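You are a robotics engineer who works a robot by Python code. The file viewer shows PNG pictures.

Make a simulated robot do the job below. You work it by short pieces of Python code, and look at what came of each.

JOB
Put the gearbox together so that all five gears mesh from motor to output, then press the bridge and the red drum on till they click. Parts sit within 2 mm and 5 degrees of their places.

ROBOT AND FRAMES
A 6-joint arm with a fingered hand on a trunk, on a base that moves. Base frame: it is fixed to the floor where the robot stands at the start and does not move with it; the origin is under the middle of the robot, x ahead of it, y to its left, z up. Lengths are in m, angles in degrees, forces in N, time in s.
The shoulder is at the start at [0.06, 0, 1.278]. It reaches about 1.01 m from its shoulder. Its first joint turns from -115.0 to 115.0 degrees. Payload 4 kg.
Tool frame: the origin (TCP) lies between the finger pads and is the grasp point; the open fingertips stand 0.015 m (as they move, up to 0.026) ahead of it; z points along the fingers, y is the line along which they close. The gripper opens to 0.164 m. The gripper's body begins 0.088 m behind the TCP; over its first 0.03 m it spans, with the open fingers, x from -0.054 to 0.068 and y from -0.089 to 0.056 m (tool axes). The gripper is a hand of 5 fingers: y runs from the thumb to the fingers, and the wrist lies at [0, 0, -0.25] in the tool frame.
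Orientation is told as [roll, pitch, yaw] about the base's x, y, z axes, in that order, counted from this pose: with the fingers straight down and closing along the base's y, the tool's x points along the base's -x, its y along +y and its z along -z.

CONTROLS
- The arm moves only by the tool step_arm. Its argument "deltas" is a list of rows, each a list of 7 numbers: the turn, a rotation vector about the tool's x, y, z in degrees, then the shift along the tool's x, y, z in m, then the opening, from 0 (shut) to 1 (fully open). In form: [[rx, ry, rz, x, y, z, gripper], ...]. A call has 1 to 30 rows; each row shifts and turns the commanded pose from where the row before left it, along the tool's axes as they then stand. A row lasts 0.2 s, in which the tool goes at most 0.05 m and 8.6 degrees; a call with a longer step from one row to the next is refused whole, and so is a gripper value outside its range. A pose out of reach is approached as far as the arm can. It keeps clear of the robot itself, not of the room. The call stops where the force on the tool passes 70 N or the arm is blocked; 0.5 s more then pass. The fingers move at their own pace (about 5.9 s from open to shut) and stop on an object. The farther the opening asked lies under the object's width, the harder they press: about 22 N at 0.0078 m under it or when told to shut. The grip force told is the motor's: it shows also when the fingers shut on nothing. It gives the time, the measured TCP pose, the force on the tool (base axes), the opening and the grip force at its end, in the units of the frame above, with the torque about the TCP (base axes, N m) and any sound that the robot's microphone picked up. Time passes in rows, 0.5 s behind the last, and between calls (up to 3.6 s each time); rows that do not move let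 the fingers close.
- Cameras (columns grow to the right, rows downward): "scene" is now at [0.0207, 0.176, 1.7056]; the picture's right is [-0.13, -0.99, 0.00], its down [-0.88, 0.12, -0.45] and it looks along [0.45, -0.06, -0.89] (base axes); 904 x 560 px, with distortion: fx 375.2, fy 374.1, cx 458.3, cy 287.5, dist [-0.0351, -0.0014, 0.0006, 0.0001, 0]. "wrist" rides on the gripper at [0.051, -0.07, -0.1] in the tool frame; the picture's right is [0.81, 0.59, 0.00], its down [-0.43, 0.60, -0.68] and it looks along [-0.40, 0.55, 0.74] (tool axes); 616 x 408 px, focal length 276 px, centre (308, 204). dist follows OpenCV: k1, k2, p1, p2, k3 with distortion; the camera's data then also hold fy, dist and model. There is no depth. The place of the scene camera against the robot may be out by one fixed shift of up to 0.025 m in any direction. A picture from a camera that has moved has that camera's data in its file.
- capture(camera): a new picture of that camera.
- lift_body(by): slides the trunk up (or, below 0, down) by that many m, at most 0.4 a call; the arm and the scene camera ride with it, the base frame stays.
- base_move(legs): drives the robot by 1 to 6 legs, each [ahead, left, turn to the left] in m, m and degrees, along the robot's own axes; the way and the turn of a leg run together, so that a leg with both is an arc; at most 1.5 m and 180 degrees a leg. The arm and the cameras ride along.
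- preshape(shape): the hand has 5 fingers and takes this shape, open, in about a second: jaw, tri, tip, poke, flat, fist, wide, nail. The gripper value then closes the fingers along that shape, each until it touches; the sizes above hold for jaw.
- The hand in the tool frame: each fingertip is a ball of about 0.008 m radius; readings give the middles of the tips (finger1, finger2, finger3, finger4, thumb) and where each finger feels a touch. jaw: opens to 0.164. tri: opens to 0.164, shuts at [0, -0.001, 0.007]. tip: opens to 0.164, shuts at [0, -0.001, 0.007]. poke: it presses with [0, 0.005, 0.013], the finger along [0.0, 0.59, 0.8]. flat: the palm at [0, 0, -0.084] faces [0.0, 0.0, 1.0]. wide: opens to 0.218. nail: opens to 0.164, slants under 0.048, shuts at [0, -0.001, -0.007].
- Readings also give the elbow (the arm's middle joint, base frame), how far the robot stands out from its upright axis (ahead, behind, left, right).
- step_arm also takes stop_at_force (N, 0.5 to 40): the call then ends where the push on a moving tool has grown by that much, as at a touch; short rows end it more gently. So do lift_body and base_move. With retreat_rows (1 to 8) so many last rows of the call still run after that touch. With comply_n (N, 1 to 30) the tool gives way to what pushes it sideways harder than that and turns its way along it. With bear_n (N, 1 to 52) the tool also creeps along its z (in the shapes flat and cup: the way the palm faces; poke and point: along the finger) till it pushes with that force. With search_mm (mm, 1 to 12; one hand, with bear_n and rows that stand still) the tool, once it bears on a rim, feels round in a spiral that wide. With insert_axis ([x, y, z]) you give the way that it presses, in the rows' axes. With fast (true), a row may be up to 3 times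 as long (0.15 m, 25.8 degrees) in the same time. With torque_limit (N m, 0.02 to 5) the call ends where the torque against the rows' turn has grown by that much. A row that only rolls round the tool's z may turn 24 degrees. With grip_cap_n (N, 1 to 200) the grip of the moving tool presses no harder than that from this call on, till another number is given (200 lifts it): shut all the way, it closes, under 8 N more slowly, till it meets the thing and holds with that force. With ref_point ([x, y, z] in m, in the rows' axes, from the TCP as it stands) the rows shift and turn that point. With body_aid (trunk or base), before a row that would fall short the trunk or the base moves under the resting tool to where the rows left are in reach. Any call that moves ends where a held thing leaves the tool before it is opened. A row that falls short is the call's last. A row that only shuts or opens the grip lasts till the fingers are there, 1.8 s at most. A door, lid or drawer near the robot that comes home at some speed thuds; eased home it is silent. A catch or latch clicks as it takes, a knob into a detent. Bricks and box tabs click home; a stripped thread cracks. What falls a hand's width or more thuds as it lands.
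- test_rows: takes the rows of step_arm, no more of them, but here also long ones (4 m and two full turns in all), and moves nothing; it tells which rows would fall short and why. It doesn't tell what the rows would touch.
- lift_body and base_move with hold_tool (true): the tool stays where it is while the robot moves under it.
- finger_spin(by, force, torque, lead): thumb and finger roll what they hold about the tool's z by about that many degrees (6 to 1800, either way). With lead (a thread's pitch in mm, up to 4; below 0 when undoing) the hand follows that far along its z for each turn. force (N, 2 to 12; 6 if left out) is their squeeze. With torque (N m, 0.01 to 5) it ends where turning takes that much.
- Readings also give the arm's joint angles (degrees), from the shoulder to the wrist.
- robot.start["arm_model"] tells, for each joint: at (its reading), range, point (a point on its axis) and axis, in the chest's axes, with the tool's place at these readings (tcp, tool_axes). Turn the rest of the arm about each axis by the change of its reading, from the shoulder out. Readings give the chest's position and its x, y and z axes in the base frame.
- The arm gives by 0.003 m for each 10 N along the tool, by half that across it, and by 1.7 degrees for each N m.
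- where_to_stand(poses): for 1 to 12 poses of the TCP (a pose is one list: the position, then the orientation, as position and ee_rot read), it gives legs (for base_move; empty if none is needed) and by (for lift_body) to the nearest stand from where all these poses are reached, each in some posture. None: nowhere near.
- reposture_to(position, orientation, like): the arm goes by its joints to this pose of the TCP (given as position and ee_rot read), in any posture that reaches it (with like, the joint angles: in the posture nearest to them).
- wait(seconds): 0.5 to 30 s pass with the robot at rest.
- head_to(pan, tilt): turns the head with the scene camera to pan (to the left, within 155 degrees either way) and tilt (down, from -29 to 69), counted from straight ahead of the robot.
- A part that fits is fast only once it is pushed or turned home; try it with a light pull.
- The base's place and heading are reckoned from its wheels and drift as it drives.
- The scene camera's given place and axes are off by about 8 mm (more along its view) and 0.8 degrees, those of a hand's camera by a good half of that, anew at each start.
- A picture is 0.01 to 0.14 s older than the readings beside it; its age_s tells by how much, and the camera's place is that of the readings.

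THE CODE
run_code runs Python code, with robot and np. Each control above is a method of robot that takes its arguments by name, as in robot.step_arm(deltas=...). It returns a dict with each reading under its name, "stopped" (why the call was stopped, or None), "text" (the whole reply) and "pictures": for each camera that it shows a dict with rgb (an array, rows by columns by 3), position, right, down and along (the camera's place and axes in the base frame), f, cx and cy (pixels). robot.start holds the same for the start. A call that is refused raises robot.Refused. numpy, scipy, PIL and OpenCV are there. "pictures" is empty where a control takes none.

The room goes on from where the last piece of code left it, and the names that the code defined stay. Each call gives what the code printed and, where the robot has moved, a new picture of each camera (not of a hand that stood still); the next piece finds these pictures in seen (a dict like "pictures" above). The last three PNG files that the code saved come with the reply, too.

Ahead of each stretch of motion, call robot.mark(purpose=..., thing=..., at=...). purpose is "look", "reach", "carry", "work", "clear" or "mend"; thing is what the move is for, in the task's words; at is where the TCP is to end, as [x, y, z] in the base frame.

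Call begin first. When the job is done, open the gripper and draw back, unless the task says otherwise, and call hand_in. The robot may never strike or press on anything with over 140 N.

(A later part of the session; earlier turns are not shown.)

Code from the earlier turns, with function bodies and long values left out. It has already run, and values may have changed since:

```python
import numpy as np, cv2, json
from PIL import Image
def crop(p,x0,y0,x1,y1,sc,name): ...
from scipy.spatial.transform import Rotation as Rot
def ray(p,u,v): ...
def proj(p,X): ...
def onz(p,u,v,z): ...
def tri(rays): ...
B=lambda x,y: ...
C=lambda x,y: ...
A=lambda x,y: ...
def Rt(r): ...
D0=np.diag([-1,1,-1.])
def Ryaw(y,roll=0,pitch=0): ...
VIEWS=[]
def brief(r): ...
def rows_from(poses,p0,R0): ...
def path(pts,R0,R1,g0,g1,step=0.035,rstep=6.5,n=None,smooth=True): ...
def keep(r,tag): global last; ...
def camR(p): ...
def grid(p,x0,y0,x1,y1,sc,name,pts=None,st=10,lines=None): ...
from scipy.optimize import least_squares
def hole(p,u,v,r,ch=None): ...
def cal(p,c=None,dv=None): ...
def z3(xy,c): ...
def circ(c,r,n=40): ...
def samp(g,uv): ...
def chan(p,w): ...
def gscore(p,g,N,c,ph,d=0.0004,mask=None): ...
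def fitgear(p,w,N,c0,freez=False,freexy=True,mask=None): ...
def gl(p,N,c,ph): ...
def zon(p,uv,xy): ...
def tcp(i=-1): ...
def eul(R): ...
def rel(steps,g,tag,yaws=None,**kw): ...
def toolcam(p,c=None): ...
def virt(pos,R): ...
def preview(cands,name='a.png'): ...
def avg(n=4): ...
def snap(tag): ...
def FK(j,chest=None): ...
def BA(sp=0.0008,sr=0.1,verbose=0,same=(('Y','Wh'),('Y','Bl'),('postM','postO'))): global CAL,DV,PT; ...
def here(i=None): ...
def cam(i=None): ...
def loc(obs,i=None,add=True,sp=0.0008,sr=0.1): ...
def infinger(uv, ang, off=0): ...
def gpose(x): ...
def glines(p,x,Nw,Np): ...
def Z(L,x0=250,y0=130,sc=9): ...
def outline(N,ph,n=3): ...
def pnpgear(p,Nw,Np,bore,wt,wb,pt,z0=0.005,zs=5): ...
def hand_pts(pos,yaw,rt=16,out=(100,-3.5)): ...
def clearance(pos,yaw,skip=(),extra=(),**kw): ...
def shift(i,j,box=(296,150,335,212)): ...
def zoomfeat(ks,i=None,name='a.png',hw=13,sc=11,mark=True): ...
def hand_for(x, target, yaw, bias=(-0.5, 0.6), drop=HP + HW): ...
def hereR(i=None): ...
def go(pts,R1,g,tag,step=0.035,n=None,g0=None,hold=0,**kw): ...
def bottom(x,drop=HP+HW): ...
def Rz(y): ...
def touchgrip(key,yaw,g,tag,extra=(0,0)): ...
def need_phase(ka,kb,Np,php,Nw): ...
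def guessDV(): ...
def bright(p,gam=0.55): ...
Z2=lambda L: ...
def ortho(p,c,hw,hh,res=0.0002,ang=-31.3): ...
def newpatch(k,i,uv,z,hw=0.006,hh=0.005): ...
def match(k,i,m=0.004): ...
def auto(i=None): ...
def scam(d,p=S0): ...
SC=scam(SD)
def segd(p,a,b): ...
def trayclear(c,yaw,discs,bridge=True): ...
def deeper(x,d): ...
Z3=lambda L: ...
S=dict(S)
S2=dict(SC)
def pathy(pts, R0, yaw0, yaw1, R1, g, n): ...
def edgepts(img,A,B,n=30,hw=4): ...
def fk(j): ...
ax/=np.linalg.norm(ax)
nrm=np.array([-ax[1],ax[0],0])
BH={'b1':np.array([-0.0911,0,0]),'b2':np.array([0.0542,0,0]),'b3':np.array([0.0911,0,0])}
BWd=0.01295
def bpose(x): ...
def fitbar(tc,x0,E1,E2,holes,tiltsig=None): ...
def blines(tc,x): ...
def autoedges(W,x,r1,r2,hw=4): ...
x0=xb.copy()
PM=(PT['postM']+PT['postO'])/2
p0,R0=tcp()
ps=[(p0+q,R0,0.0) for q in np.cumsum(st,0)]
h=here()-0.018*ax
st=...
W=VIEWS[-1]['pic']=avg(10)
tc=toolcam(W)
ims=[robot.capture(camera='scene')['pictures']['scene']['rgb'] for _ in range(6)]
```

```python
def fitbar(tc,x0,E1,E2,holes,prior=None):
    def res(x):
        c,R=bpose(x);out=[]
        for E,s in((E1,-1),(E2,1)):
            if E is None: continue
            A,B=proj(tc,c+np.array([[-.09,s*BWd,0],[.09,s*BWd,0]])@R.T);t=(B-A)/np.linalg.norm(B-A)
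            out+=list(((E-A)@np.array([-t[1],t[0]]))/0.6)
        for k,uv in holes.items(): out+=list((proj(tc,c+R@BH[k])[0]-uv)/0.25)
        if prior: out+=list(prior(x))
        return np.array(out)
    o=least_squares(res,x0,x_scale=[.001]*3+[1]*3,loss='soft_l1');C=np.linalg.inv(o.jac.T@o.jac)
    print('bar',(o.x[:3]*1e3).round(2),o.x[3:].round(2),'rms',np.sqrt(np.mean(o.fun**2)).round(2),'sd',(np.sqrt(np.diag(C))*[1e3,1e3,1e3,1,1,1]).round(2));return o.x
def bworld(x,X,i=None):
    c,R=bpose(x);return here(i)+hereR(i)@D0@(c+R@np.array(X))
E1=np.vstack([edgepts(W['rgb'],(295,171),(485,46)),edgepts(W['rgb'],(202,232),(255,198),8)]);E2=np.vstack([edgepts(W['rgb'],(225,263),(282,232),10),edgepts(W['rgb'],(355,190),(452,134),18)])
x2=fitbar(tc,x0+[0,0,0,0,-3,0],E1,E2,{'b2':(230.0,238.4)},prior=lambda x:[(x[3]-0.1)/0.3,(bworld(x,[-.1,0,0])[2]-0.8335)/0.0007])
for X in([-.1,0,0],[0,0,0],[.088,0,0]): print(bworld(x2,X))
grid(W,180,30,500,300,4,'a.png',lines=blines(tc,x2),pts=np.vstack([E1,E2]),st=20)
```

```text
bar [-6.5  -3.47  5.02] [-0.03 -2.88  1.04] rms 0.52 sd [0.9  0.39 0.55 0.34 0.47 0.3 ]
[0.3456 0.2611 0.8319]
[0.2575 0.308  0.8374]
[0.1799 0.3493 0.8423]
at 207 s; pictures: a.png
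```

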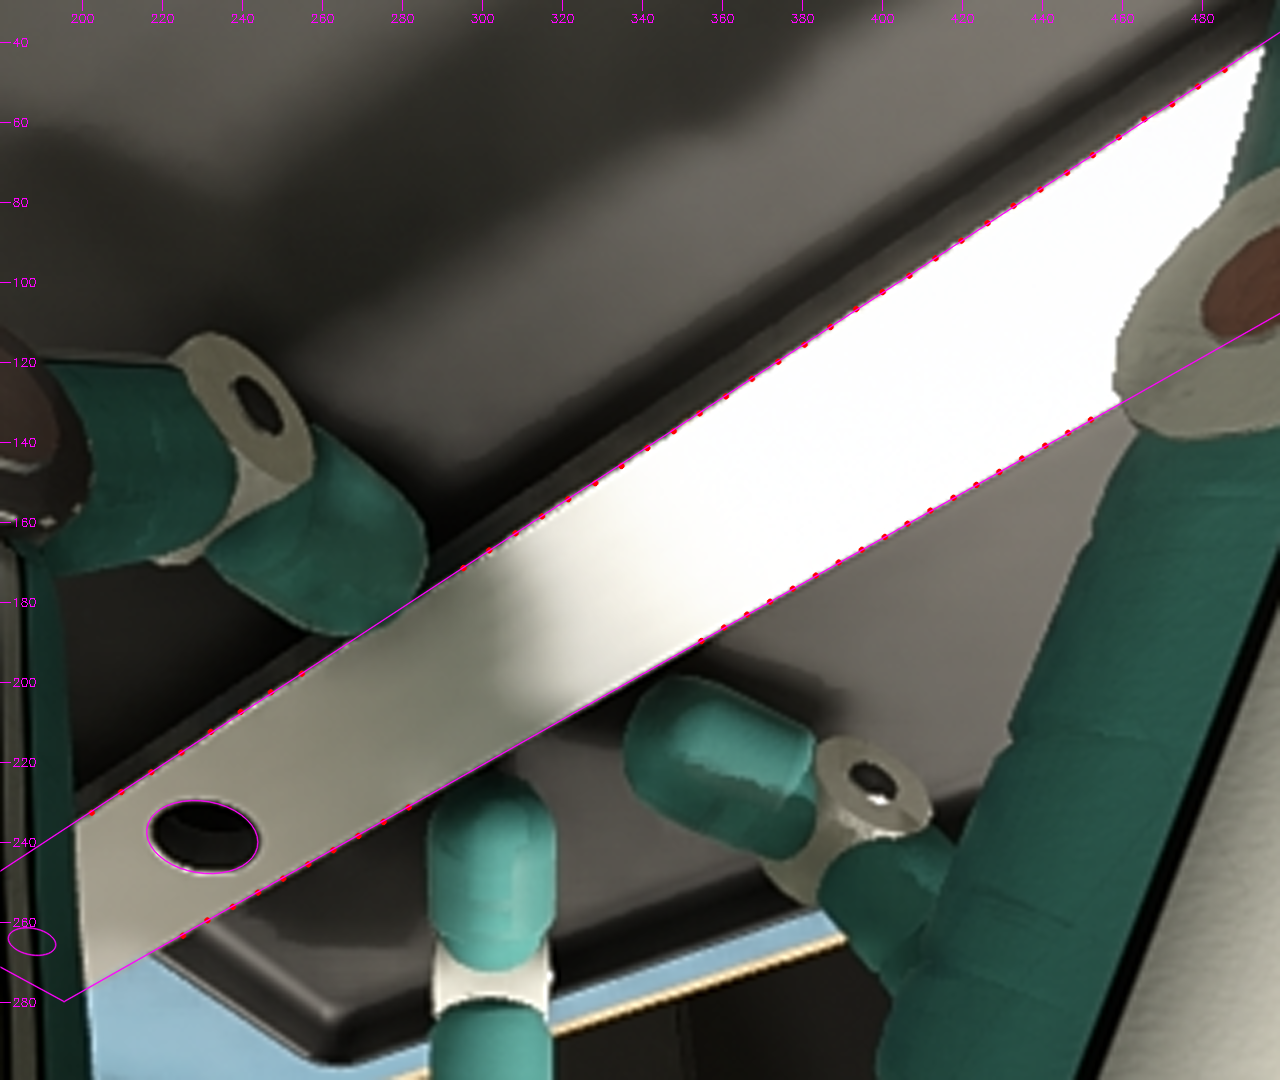

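```python
s=0.007*ax+0.0003*nrm;dz=0.8262-here()[2]
h=here()+s;robot.mark(purpose="mend",thing="bridge",at=[float(h[0]),float(h[1]),0.8262])
r=rel([s*a+[0,0,dz*b] for a,b in zip([.25,.35,.25,.15,0,0,0],[.1,.2,.2,.2,.12,.1,.08])],0.225,'low2Br',stop_at_force=2.5)
if r['position'][2]<0.828:
    r=rel([[0,0,0]]*2,0.0,'grip2Br',grip_cap_n=5)
W=VIEWS[-1]['pic']=avg(10);guessDV();tc=toolcam(W)
x3=x2.copy();x3[:3]+=(hereR()@D0).T@(here(77)-here());print(x3)
grid(W,0,0,616,340,2,'a.png',lines=blines(tc,x3),st=50)
```

```text
{'stopped': None, 'time': 208.6, 'position': [0.257, 0.3064, 0.8272], 'ee_rot': [-0.1, -0.3, 150.9], 'ft_force': [-0.7, -0.5, -0.5], 'ft_torque': [-0.02, 0.02, -0.01], 'finger_gap': 0.037, 'finger_force': 0.1, 'shape': 'nail', 'fingertips': [[0.1121, -0.0366, -0.0099], [0.0147, 0.0217, -0.0078], [-0.0152, 0.0204, -0.0076], [-0.1108, -0.036, -0.0093], [0.0002, -0.0262, -0.008]], 'joint angles': [-57.0, 49.1, 0.0, 126.7, 4.3, 3.9, 171.8], "joints allow a turn about the tool's z of": [10.0, -350.0], 'chest position': [0.0004, 0.0023, 1.2781]}
view 78 tcp [0.2566 0.3059 0.827 ] [ -0.1302  -0.2338 150.8991]
{'stopped': None, 'time': 210.1, 'position': [0.2575, 0.306, 0.8268], 'ee_rot': [-0.3, -0.2, 150.9], 'ft_force': [1.4, 0.7, 1.8], 'mean force': [0.14, 0.02, 0.18], 'ft_torque': [-0.04, -0.24, 0.06], 'finger_gap': 0.0271, 'finger_force': 5.1, 'shape': 'nail', 'fingertips': [[0.1071, -0.0355, -0.004], [0.0109, 0.0149, -0.0083], [-0.0119, 0.016, -0.0085], [-0.1024, -0.0329, -0.0016], [-0.0006, -0.0222, -0.0077]], 'touch': [[0.1055, -0.035, 0.0011], [0.0113, 0.01, -0.0087], [-0.0123, 0.0098, -0.0079], None, [-0.0001, -0.016, -0.0085]], 'joint angles': [-57.0, 49.2, 0.0, 126.8, 3.0, 3.6, 173.1], "joints allow a turn about the tool's z of": [10.0, -350.0], 'chest position':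 [0.0004, 0.0022, 1.2782]}
view 79 tcp [0.2572 0.3049 0.8275] [ -0.391   -0.1582 150.9109]
[ 0.0011 -0.0023  0.0103 -0.0257 -2.8847  1.0382]
at 210 s; pictures: scene, wrist, a.png
```

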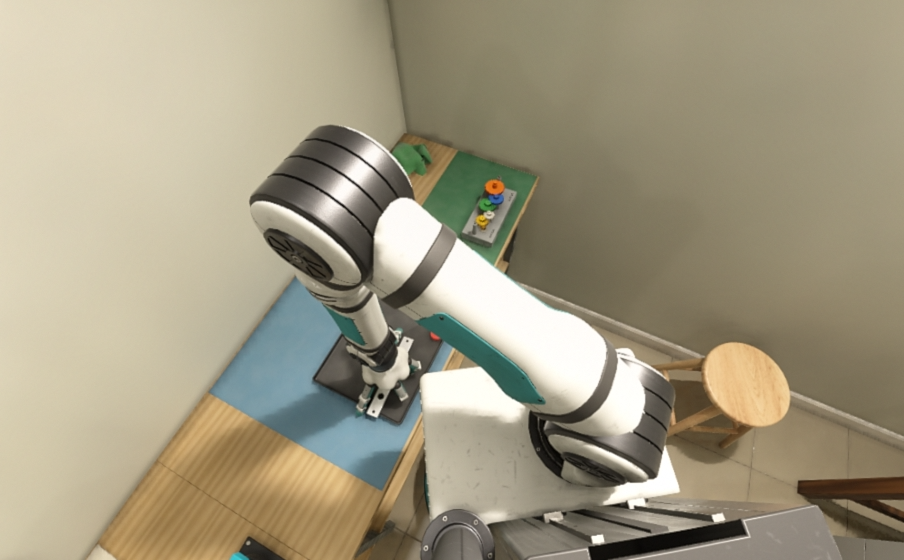

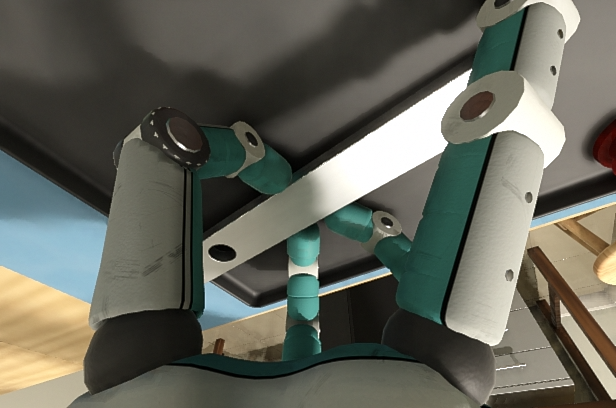

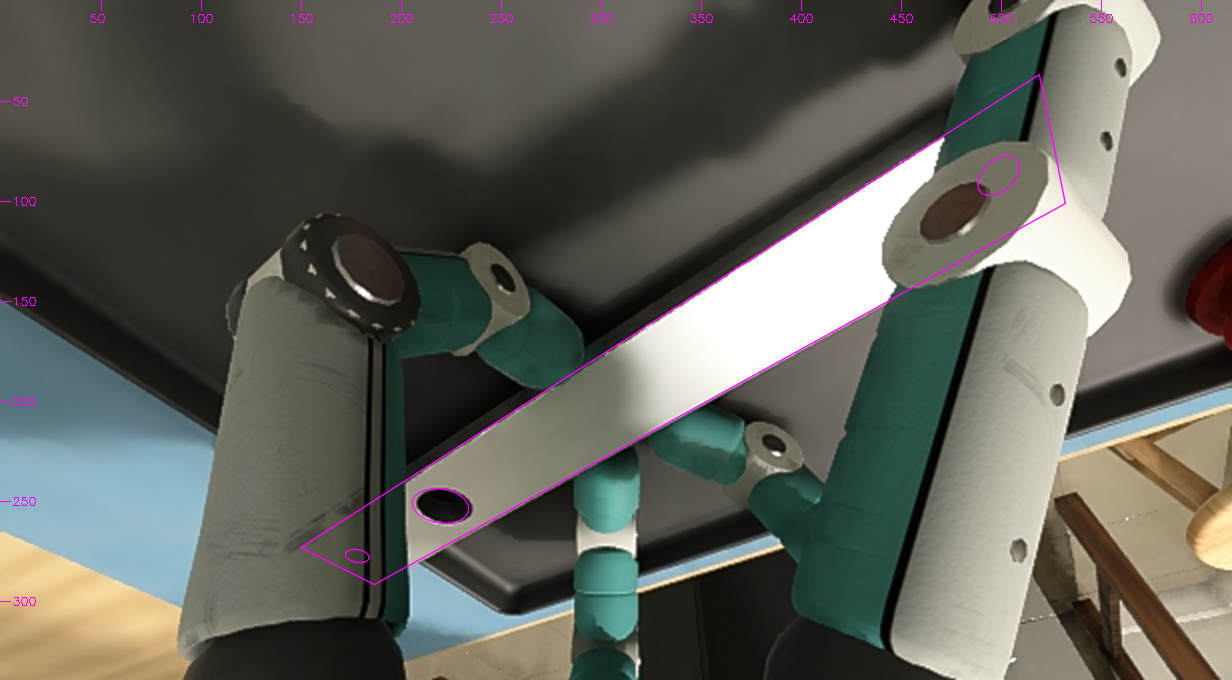

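```python
robot.mark(purpose="carry",thing="bridge",at=[float(PM[0]),float(PM[1]),0.891])
r=rel([[0,0,z] for z in(.001,.003,.005,.007,.006,.003)],0.0,'lift2Br',grip_cap_n=6)
W=VIEWS[-1]['pic']=avg(10);guessDV();tc=toolcam(W)
grid(W,0,0,616,340,2,'a.png',lines=blines(tc,x3),st=50)
```

```text
{'stopped': None, 'time': 211.8, 'position': [0.2559, 0.3045, 0.8518], 'ee_rot': [-0.2, -0.3, 150.9], 'ft_force': [-0.9, -0.4, -1.4], 'ft_torque': [0.03, 0.03, 0.0], 'finger_gap': 0.0263, 'finger_force': 6.3, 'shape': 'nail', 'fingertips': [[0.0974, -0.0311, 0.0014], [0.0118, 0.0156, -0.0077], [-0.0111, 0.0158, -0.0079], [-0.0957, -0.0314, 0.0018], [-0.0006, -0.0222, -0.0077]], 'touch': [None, [0.0111, 0.0089, -0.0081], [-0.0111, 0.0103, -0.008], None, [0.0007, -0.0156, -0.0081]], 'joint angles': [-56.9, 44.8, 0.0, 128.9, 2.9, 6.1, 173.0], "joints allow a turn about the tool's z of": [0.0, -350.0], 'chest position': [0.0004, 0.0023, 1.2781]}
view 80 tcp [0.2575 0.3043 0.8519] [ -0.1978  -0.2083 150.9299]
at 212 s; pictures: scene, wrist, a.png
```

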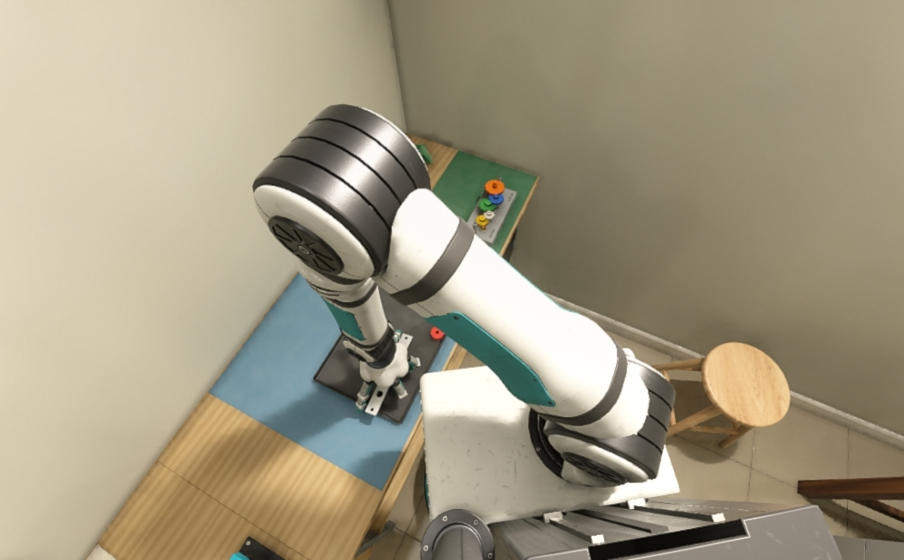

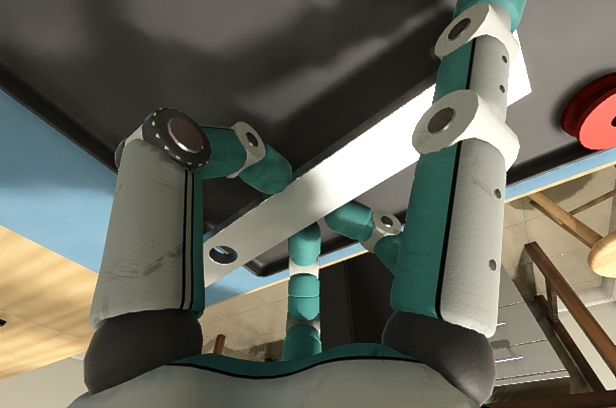

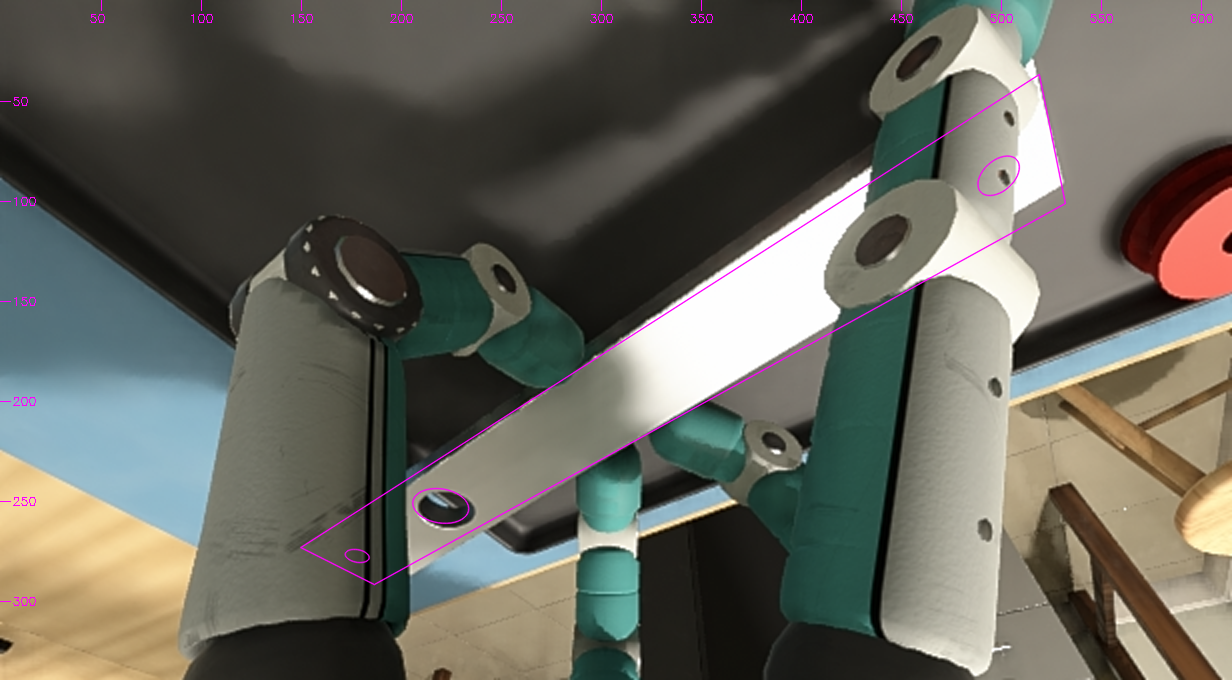

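```python
def savg(n=10):
    ps=[robot.capture(camera='scene')['pictures']['scene'] for _ in range(n)]
    q=dict(SC);q['rgb']=np.mean([p['rgb'] for p in ps],0).round().astype(np.uint8);q['raw']={k:v for k,v in ps[-1].items() if k!='rgb'};return q
S80=savg();S70=dict(SC);S70['rgb']=S['rgb'];S70['raw']={k:v for k,v in S.items() if k!='rgb'}
print(S80['raw'],S70['raw'])
a=grid(S80,350,320,450,430,7,None);b=grid(S70,350,320,450,430,7,None);Image.fromarray(np.hstack([a,b])).save('a.png')
a=grid(W,490,20,550,120,8,None);b=grid(W,195,200,300,300,8,None);Image.fromarray(np.hstack([a,b])).save('b.png')
```

```text
{'position': array([0.0199, 0.1791, 1.7053]), 'right': array([-0.1329, -0.9911,  0.0025]), 'down': array([-0.8826,  0.1172, -0.4553]), 'along': array([ 0.4509, -0.0627, -0.8904]), 'f': 375.2, 'cx': 458.3, 'cy': 287.5, 'fy': 374.1, 'dist': array([-0.0351, -0.0014,  0.0006,  0.0001,  0.    ]), 'model': 'radial', 'age_s': 0.031} {'position': array([0.0228, 0.1762, 1.7055]), 'right': array([-0.1329, -0.9911,  0.0011]), 'down': array([-0.8834,  0.1179, -0.4536]), 'along': array([ 0.4494, -0.0612, -0.8912]), 'f': 375.2, 'cx': 458.3, 'cy': 287.5, 'fy': 374.1, 'dist': array([-0.0351, -0.0014,  0.0006,  0.0001,  0.    ]), 'model': 'radial', 'age_s': 0.027}
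at 212 s; pictures: a.png, b.png
```

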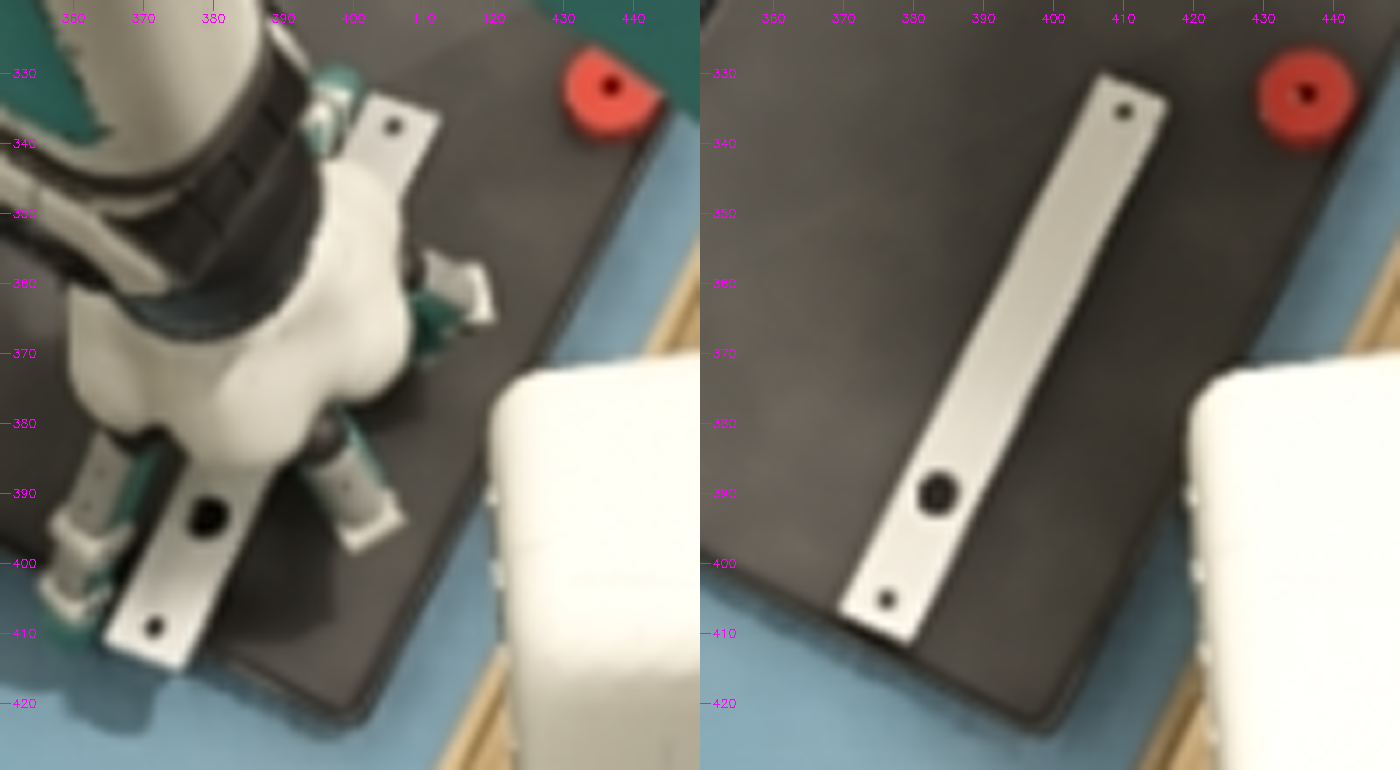

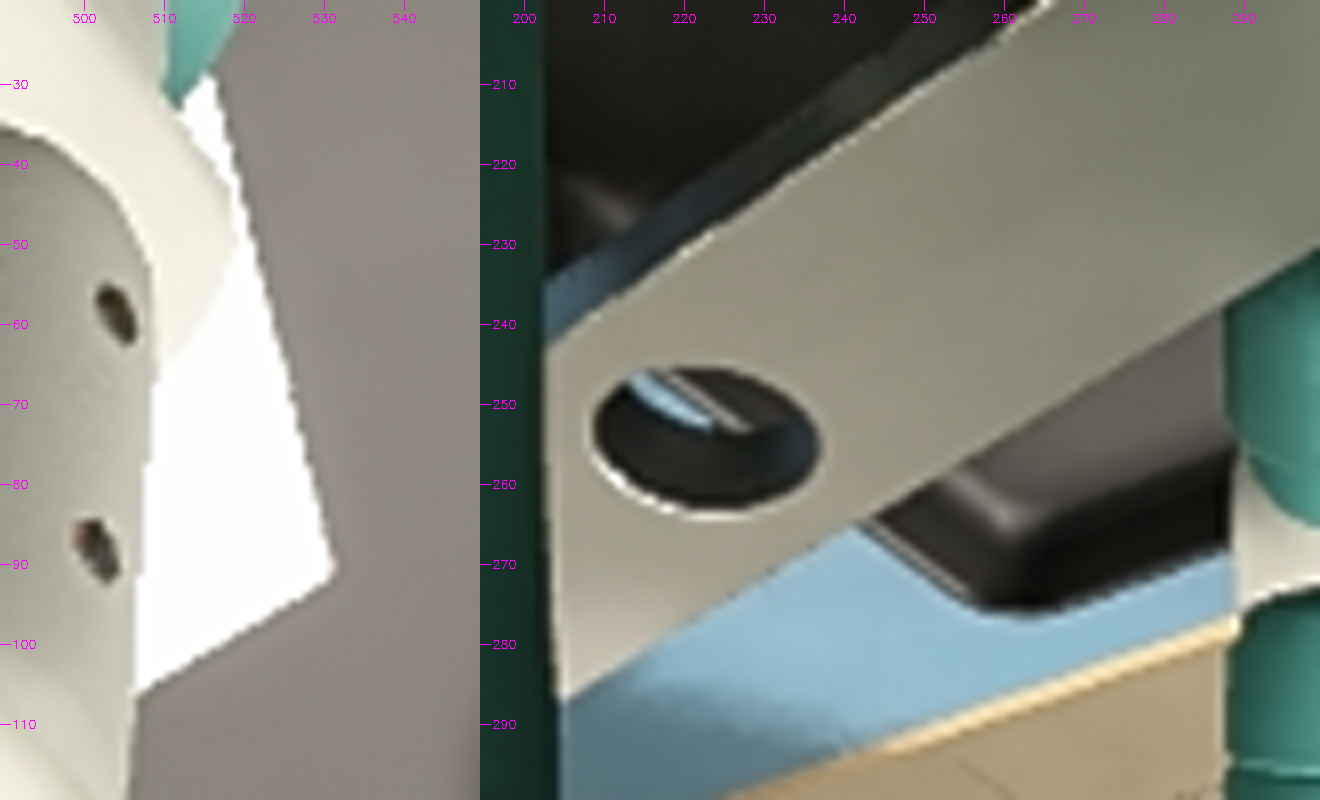

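```python
def cen(p,u,v,r=3.0):
    g=p['rgb'].astype(float).mean(2)
    def f(x):
        yy,xx=np.mgrid[int(v-r):int(v+r)+2,int(u-r):int(u+r)+2];m=np.hypot(xx-u,yy-v)<=r
        return (x[2]+x[5]*(xx-u)+x[6]*(yy-v)-x[3]*np.exp(-((xx-x[0])**2+(yy-x[1])**2)/(2*x[4]**2))-g[yy,xx])[m]
    return least_squares(f,[u,v,200,150,1.0,0,0]).x[:2]
h80=np.array([cen(S80,405.7,337.6),cen(S80,371.5,409.0)]);h70=np.array([cen(S70,410.0,335.4),cen(S70,376.2,405.2)])
ang=lambda h:np.degrees(np.arctan2(*(h[0]-h[1])[::-1]))
bias=ang(h70)-ang(proj(SC,np.array([PT['B1'],PT['B3']])));print(h80,h70,bias)
BE=0.0998
def barobs(W):
    im=W['rgb']
    E1=np.vstack([edgepts(im,(300,176),(430,87),24),edgepts(im,(207,239),(262,202),10)])
    E2=np.vstack([edgepts(im,(210,284),(283,241),12),edgepts(im,(358,197),(412,165),10),edgepts(im,(510,104.5),(526,95),5)])
    EE=edgepts(im,(521.5,52),(530,86),8,3)
    return E1,E2,EE
def endres(tc,x,EE):
    c,R=bpose(x);A,B=proj(tc,c+np.array([[-BE,-BWd,0],[-BE,BWd,0]])@R.T);t=(B-A)/np.linalg.norm(B-A);return list(((EE-A)@np.array([-t[1],t[0]]))/0.6)
E1,E2,EE=barobs(W)
x4=fitbar(tc,x3,E1,E2,{'b2':(222.4,254.7)},prior=lambda x:endres(tc,x,EE))
print('scene dir resid',ang(proj(SC,np.array([bworld(x4,BH['b1']),bworld(x4,BH['b3'])])))+bias-ang(h80))
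x5=fitbar(tc,x3,E1,E2,{'b2':(222.4,254.7)},prior=lambda x:endres(tc,x,EE)+[(ang(proj(SC,np.array([bworld(x,BH['b1']),bworld(x,BH['b3'])])))+bias-ang(h80))/0.12]+list((x[:3]-x3[:3])/0.001))
grid(W,180,20,560,300,3,'a.png',lines=blines(tc,x5),pts=np.vstack([E1,E2,EE]),st=20)
```

```text
[[405.7377 337.6152]
 [371.6292 409.1483]] [[410.1123 335.4806]
 [376.2177 405.2132]] 0.11894898786493968
bar [-0.85 -2.53 10.27] [ 0.82 -5.01  1.77] rms 0.26 sd [0.39 0.09 0.14 0.39 0.41 0.28]
scene dir resid 0.40420230830466153
bar [-0.47 -2.53 10.33] [ 0.59 -4.61  2.04] rms 0.34 sd [0.14 0.08 0.13 0.32 0.13 0.09]
at 212 s; pictures: a.png
```

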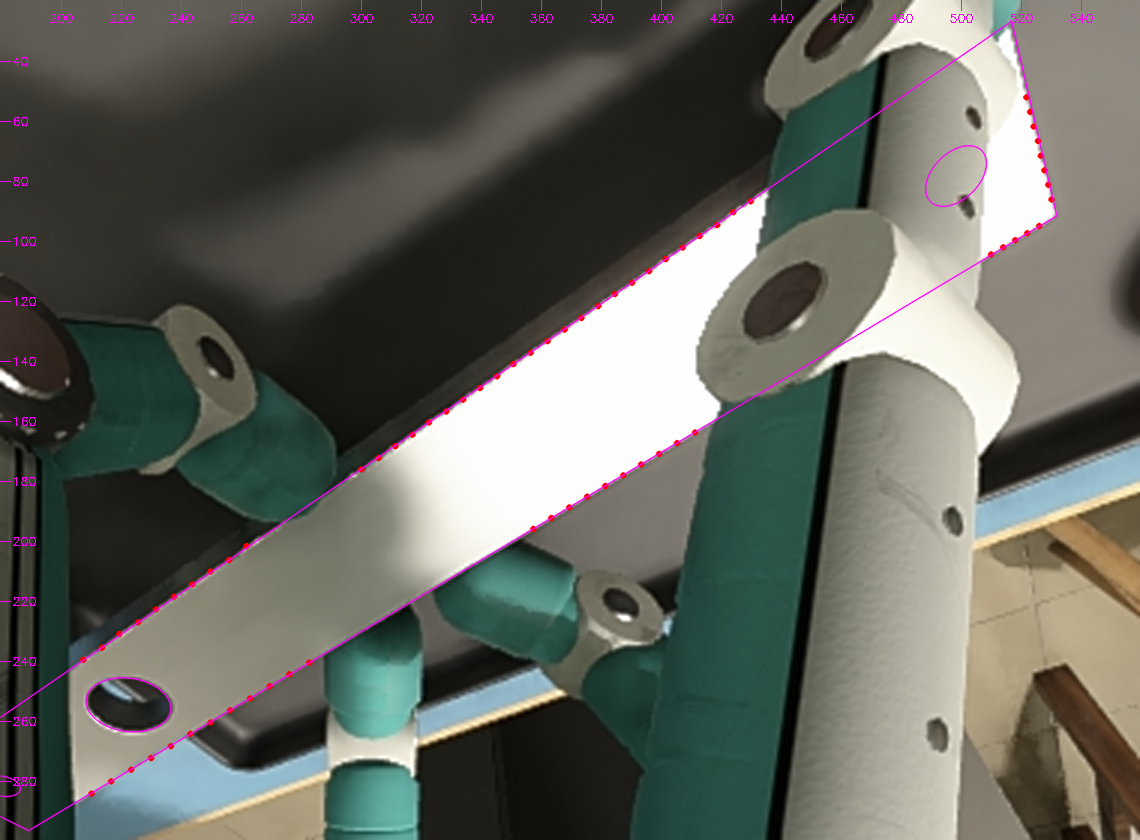

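```python
r=robot.wait(seconds=1.5);print(r['text'][:700])
W2=avg(10);E1,E2,EE=barobs(W2)
xx=fitbar(tc,x5,E1,E2,{},prior=lambda x:endres(tc,x,EE)+[(x[5]-x5[5])/0.1]+list((x[:3]-x5[:3])/0.0005))
```

```text
time: 213.3
position: [0.2561, 0.3045, 0.8521]
ee_rot: [-0.2, -0.3, 151.0]
ft_force: [0.7, 0.7, -0.4]
mean force: [0.1, -0.19, -0.89]
ft_torque: [0.01, -0.02, -0.01]
finger_gap: 0.0256
finger_force: 6.1
shape: nail
fingertips: [[0.0909, -0.03, 0.0047], [0.0116, 0.0154, -0.0066], [-0.0111, 0.0158, -0.0079], [-0.0927, -0.03, 0.0046], [-0.0006, -0.0222, -0.0077]]
touch: [-, [0.0102, 0.0098, -0.0071], [-0.011, 0.0099, -0.0079], -, [0.0003, -0.0162, -0.0077]]
joint angles: [-56.8, 44.7, 0.0, 129.0, 2.9, 6.1, 172.9]
elbow: [0.2129, 0.2323, 1.499]
trunk travel left (down, up): [-0.806, 0.184]
robot x, y, heading: [0.0, 0.0015, 0.1]
stands out: [0.364, 0.308, 0.388, 0.308]
chest position: [0.0004, 0
bar [-0.36 -2.3  10.34] [ 0.03 -4.25  2.  ] rms 0.85 sd [0.22 0.26 0.41 0.45 0.17 0.1 ]
at 213 s; pictures: scene, wrist
```

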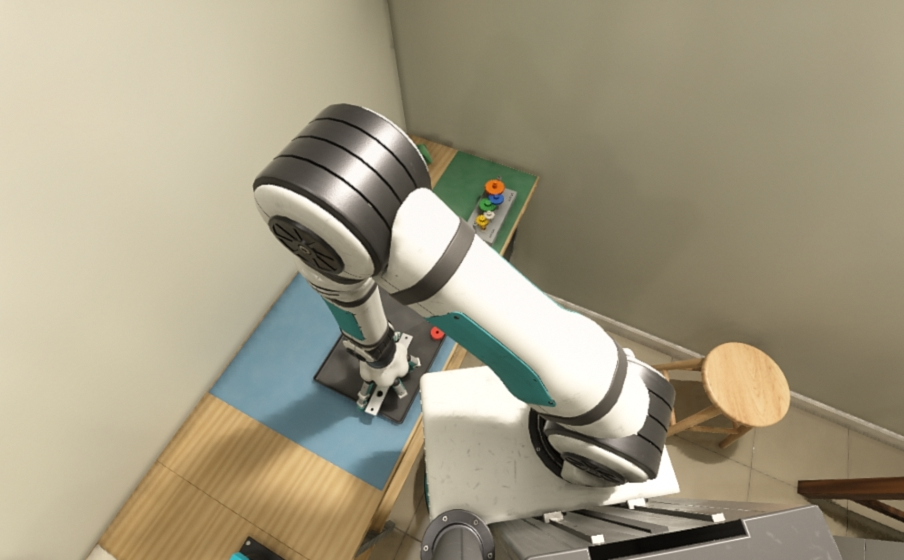

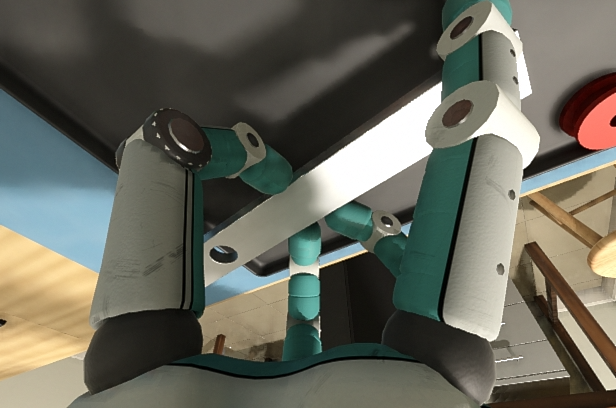

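```python
U=(PT['postO']-PT['postM']);U[2]=0;U/=np.linalg.norm(U);NB=np.array([-U[1],U[0],0]);yawB=np.degrees(np.arctan2(U[1],U[0]))
def hand_bar(x,top,dyaw=0,pitch=0):
    c,R=bpose(x);Q=Rot.from_euler('yz',[pitch,yawB+dyaw],degrees=True).as_matrix()@R.T
    return np.array(top)-Q@c,Q@D0
q,Q=hand_bar(x5,np.r_[PM[:2],0.934]);print(q,eul(Q))
p0,R0=here(),hereR()
ps=pathy([p0,p0+[0.02,-0.01,0.10],[q[0]-0.04,q[1]+0.025,0.975],q+[0,0,0.02],q],R0,eul(R0)[2],eul(Q)[2]+360,Q,0.0,30)
rows=rows_from(ps,p0,R0);print(np.max([np.linalg.norm(x[:3]) for x in rows]),np.max([np.linalg.norm(x[3:6]) for x in rows]))
c,R=bpose(x5)
for a,A,_ in ps[-8:]:
    Hh=A@D0;print(a,eul(A).round(1),'ends',[(a+Hh@(c+R@[s,0,-.008]))[2].round(3) for s in(-.1,.1)],'f1,f4',[(a+Hh@[s,-.03,-.0127]).round(3) for s in(-.092,.092)])
print(robot.test_rows(deltas=rows)['text'])
```

```text
[0.7081 0.0126 0.9236] [ -0.6696   4.5968 -33.378 ]
7.318169512944331 0.025701166503326798
[0.6313 0.0619 0.968 ] [ -0.6   3.7 -66. ] ends [np.float64(0.969), np.float64(0.972)] f1,f4 [array([0.566, 0.134, 0.962]), array([ 0.641, -0.034,  0.95 ])]
[0.6487 0.0505 0.9672] [ -0.6   3.9 -60.1] ends [np.float64(0.968), np.float64(0.971)] f1,f4 [array([0.576, 0.116, 0.961]), array([ 0.668, -0.043,  0.949])]
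[0.665  0.0399 0.9657] [ -0.6   4.  -54.5] ends [np.float64(0.967), np.float64(0.969)] f1,f4 [array([0.587, 0.098, 0.96 ]), array([ 0.693, -0.052,  0.947])]
[0.6801 0.0302 0.9629] [ -0.6   4.2 -49.4] ends [np.float64(0.964), np.float64(0.966)] f1,f4 [array([0.597, 0.081, 0.957]), array([ 0.716, -0.058,  0.944])]
[0.6926 0.0223 0.9557] [ -0.6   4.3 -44.6] ends [np.float64(0.957), np.float64(0.959)] f1,f4 [array([0.605, 0.066, 0.95 ]), array([ 0.736, -0.063,  0.936])]
[0.7023 0.0162 0.9461] [ -0.7   4.4 -40.4] ends [np.float64(0.948), np.float64(0.949)] f1,f4 [array([0.612, 0.053, 0.941]), array([ 0.752, -0.066,  0.927])]
[0.708  0.0126 0.9349] [ -0.7   4.5 -36.6] ends [np.float64(0.937), np.float64(0.937)] f1,f4 [array([0.616, 0.044, 0.93 ]), array([ 0.763, -0.066,  0.915])]
[0.7081 0.0126 0.9236] [ -0.7   4.6 -33.4] ends [np.float64(0.926), np.float64(0.926)] f1,f4 [array([0.614, 0.038, 0.919]), array([ 0.767, -0.063,  0.904])]
every row is in reach
fingertips at the last pose, as now bent (base frame): [[0.616, 0.039, 0.927], [0.708, 0.034, 0.932], [0.728, 0.021, 0.931], [0.769, -0.061, 0.913], [0.698, -0.004, 0.932]]
at 213 s; pictures: scene, wrist
```

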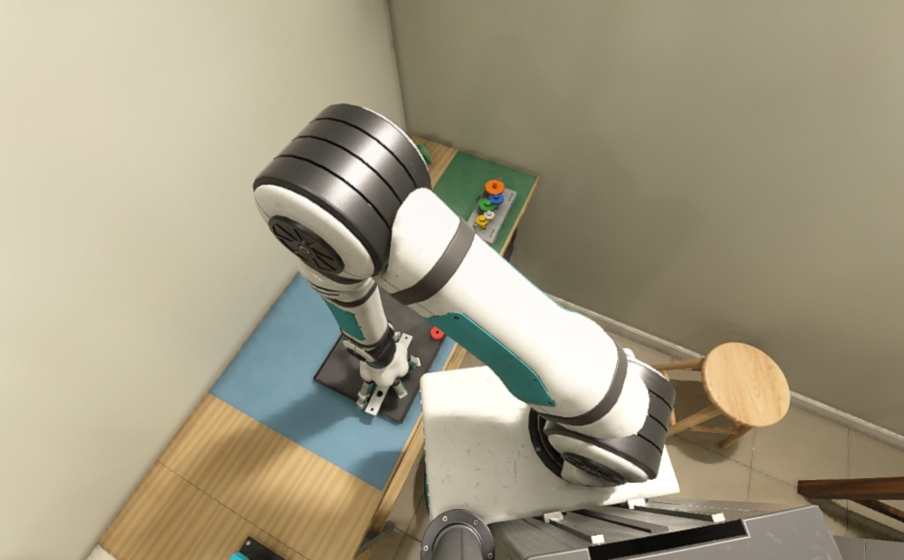

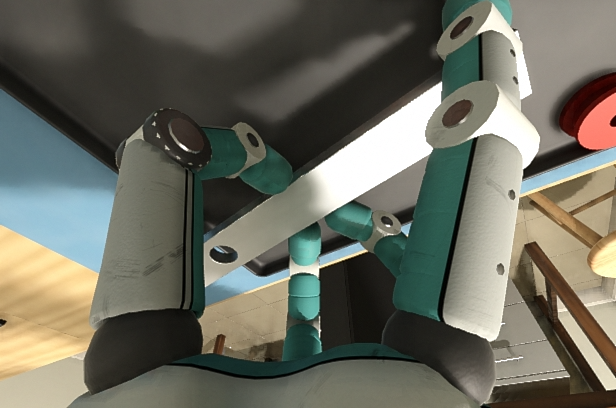

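```python
r=robot.step_arm(deltas=rows);keep(r,'overBr');brief(r);print(len(VIEWS)-1,tcp()[0],eul(tcp()[1]))
W=VIEWS[-1]['pic']=avg(10);guessDV();tc=toolcam(W);o=auto();print(o)
if o: loc(o,sp=0.002,add=False)
grid(W,0,0,616,340,2,'b.png',lines=blines(tc,x5),st=50,pts=proj(cam(),np.array([PT[k] for k in('postM','postO','s5')])))
zoomfeat(['s1','s2','s3','s4','motor','postM','postO','cOF'])
S81=savg();grid(S81,450,150,540,260,9,'c.png')
```

```text
{'stopped': None, 'time': 219.7, 'position': [0.7088, 0.015, 0.9232], 'ee_rot': [-1.1, 4.6, -33.5], 'ft_force': [-0.4, -0.2, -1.0], 'ft_torque': [-0.01, 0.01, -0.04], 'finger_gap': 0.0256, 'finger_force': 5.8, 'shape': 'nail', 'fingertips': [[0.0909, -0.03, 0.0047], [0.0116, 0.0154, -0.0066], [-0.0111, 0.0158, -0.0079], [-0.0927, -0.03, 0.0046], [-0.0006, -0.0222, -0.0077]], 'touch': [None, [0.0098, 0.0097, -0.0067], [-0.01, 0.0095, -0.0084], None, [0.0002, -0.0162, -0.0084]], 'joint angles': [-0.5, 62.6, 0.0, 67.6, 2.0, 54.0, -57.3], "joints allow a turn about the tool's z of": [230.0, -110.0], 'chest position': [0.0023, 0.0016, 1.2774]}
81 [0.7093 0.0147 0.9233] [ -1.1482   4.5573 -33.4995]
{}
s1 pred 350.95 85.82 origin 337 72
s2 pred 312.21 96.53 origin 299 83
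s3 pred 293.99 148.05 origin 280 135
s4 pred 244.03 161.84 origin 231 148
motor pred 368.89 39.71 origin 355 26
postM pred 452.78 53.53 origin 439 40
postO pred 191.8 239.62 origin 178 226
cOF pred 138.8 154.3 origin 125 141
at 220 s; pictures: scene, wrist, b.png, a.png, c.png
```

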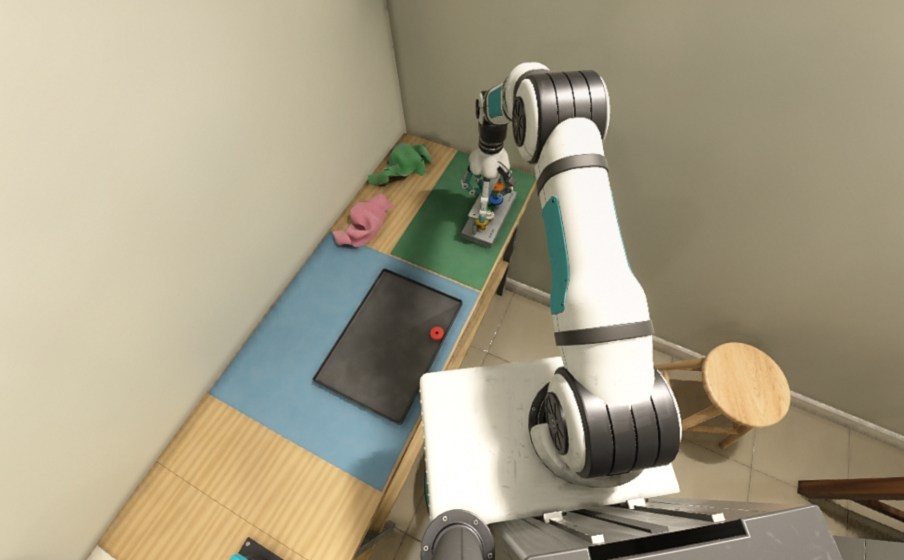

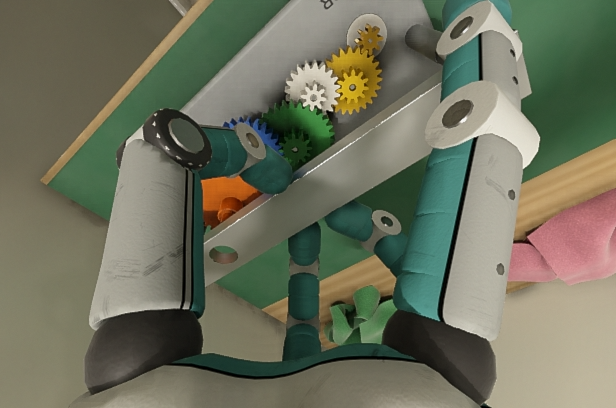

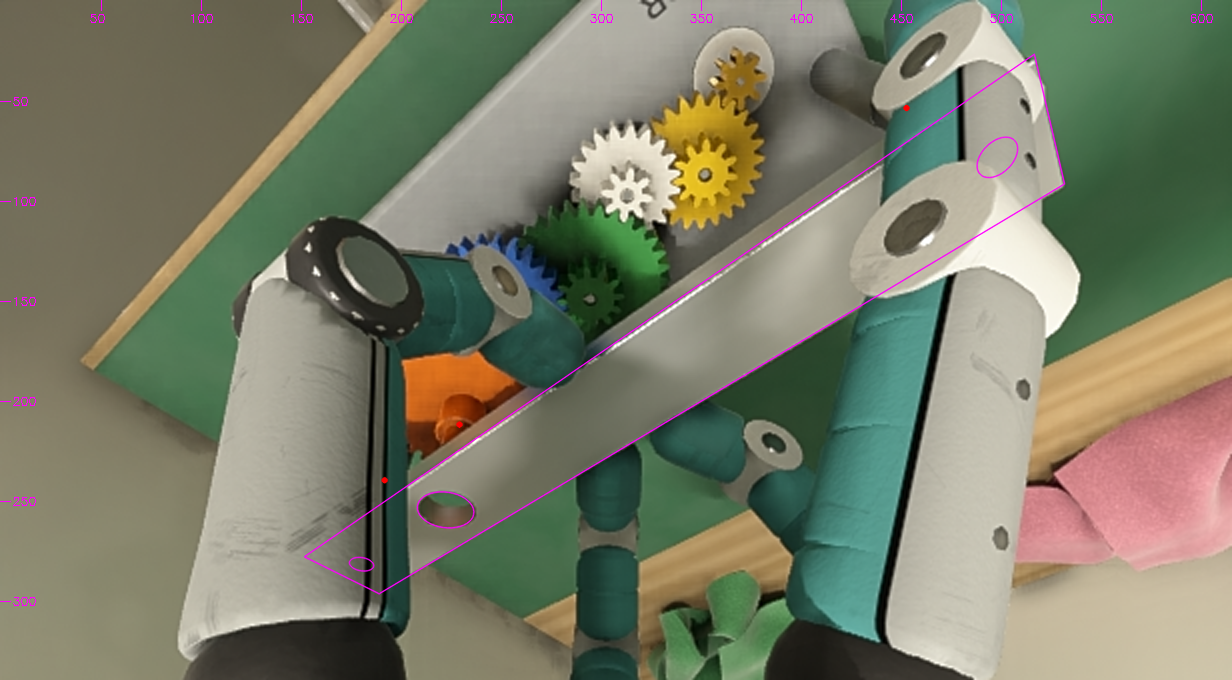

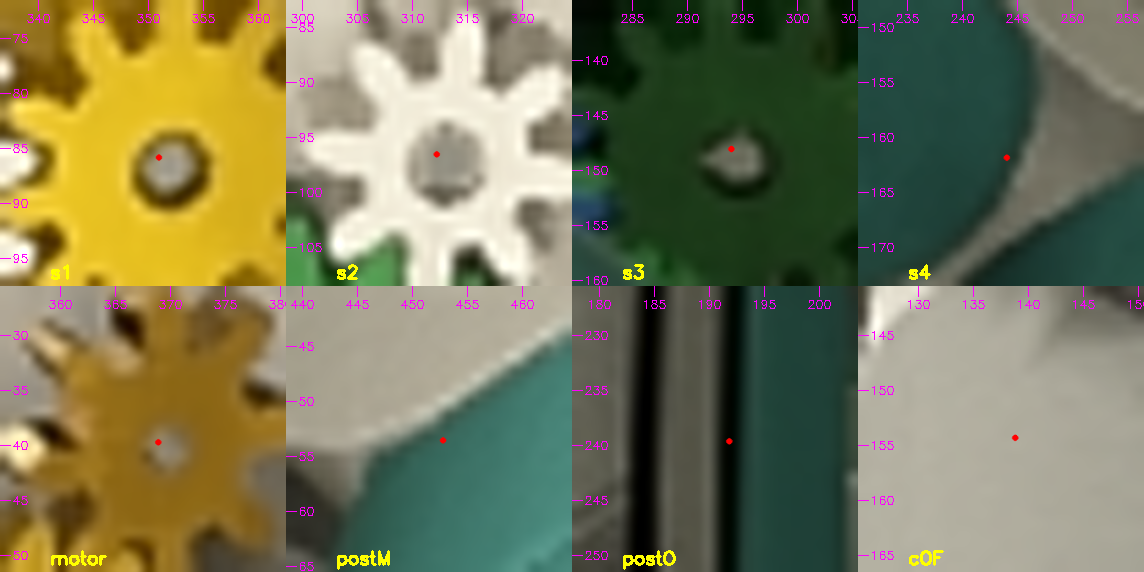

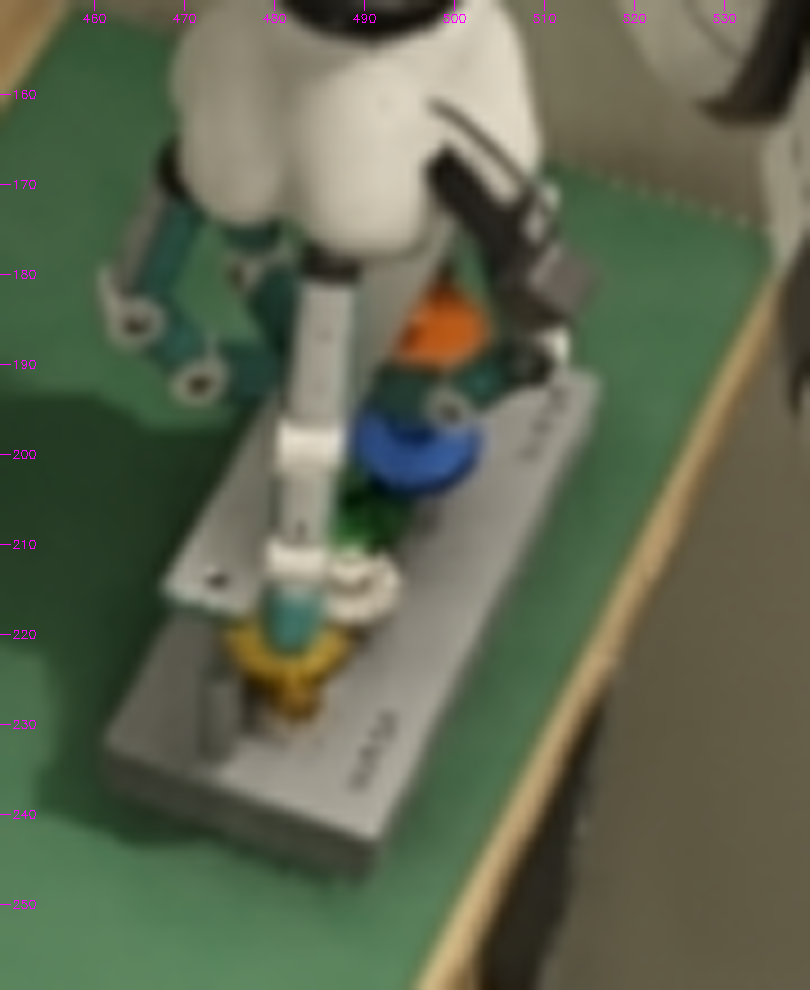

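```python
PT['hub']=np.r_[PT['s5'][:2],0.9035];PT['spin']=np.r_[PT['s5'][:2],0.9113]
loc({'s1':(351.9,86.8),'s2':(313.1,97.4),'s3':(294.7,149.2),'motor':(369.8,40.3)},sp=0.0015)
def boff(x,i=None):
    for k,t in(('b1','postM'),('b2','hub'),('b3','postO')):
        d=bworld(x,BH[k]+[0,0,-.008],i)-PT[t];print(k,'along %.2f normal %.2f bottom above tip %.2f'%(d@U*1e3,d@NB*1e3,d[2]*1e3))
boff(x5)
p=cam()
L=[proj(p,circ(PT['hub'],0.0068)),proj(p,circ(PT['spin'],0.004)),proj(p,circ(np.r_[PT['s5'][:2],0.892],0.0068)),proj(p,circ(np.r_[PT['postM'][:2],0.850],0.006)),proj(p,circ(np.r_[PT['postM'][:2],0.894],0.006))]
c,R=bpose(x5);L+=blines(tc,x5)+[proj(tc,c+np.array([[-.1,-BWd,-.008],[.1,-BWd,-.008]])@R.T),proj(tc,c+circ(BH['b2']+[0,0,-.008],.0075)@R.T)]
a=grid(W,195,180,295,290,7,None,lines=L);b=grid(W,390,10,540,120,7,None,lines=L);Image.fromarray(np.hstack([a,b])).save('a.png')
```

```text
loc [0.709  0.0144 0.9224] {'s1': [-0.05, -0.13], 's2': [-0.11, 0.05], 's3': [-0.02, -0.12], 'motor': [0.09, 0.13]}
b1 along -0.19 normal 2.25 bottom above tip 23.83
b2 along -0.05 normal 2.11 bottom above tip 21.24
b3 along -0.23 normal 1.93 bottom above tip 23.76
at 220 s; pictures: a.png
```

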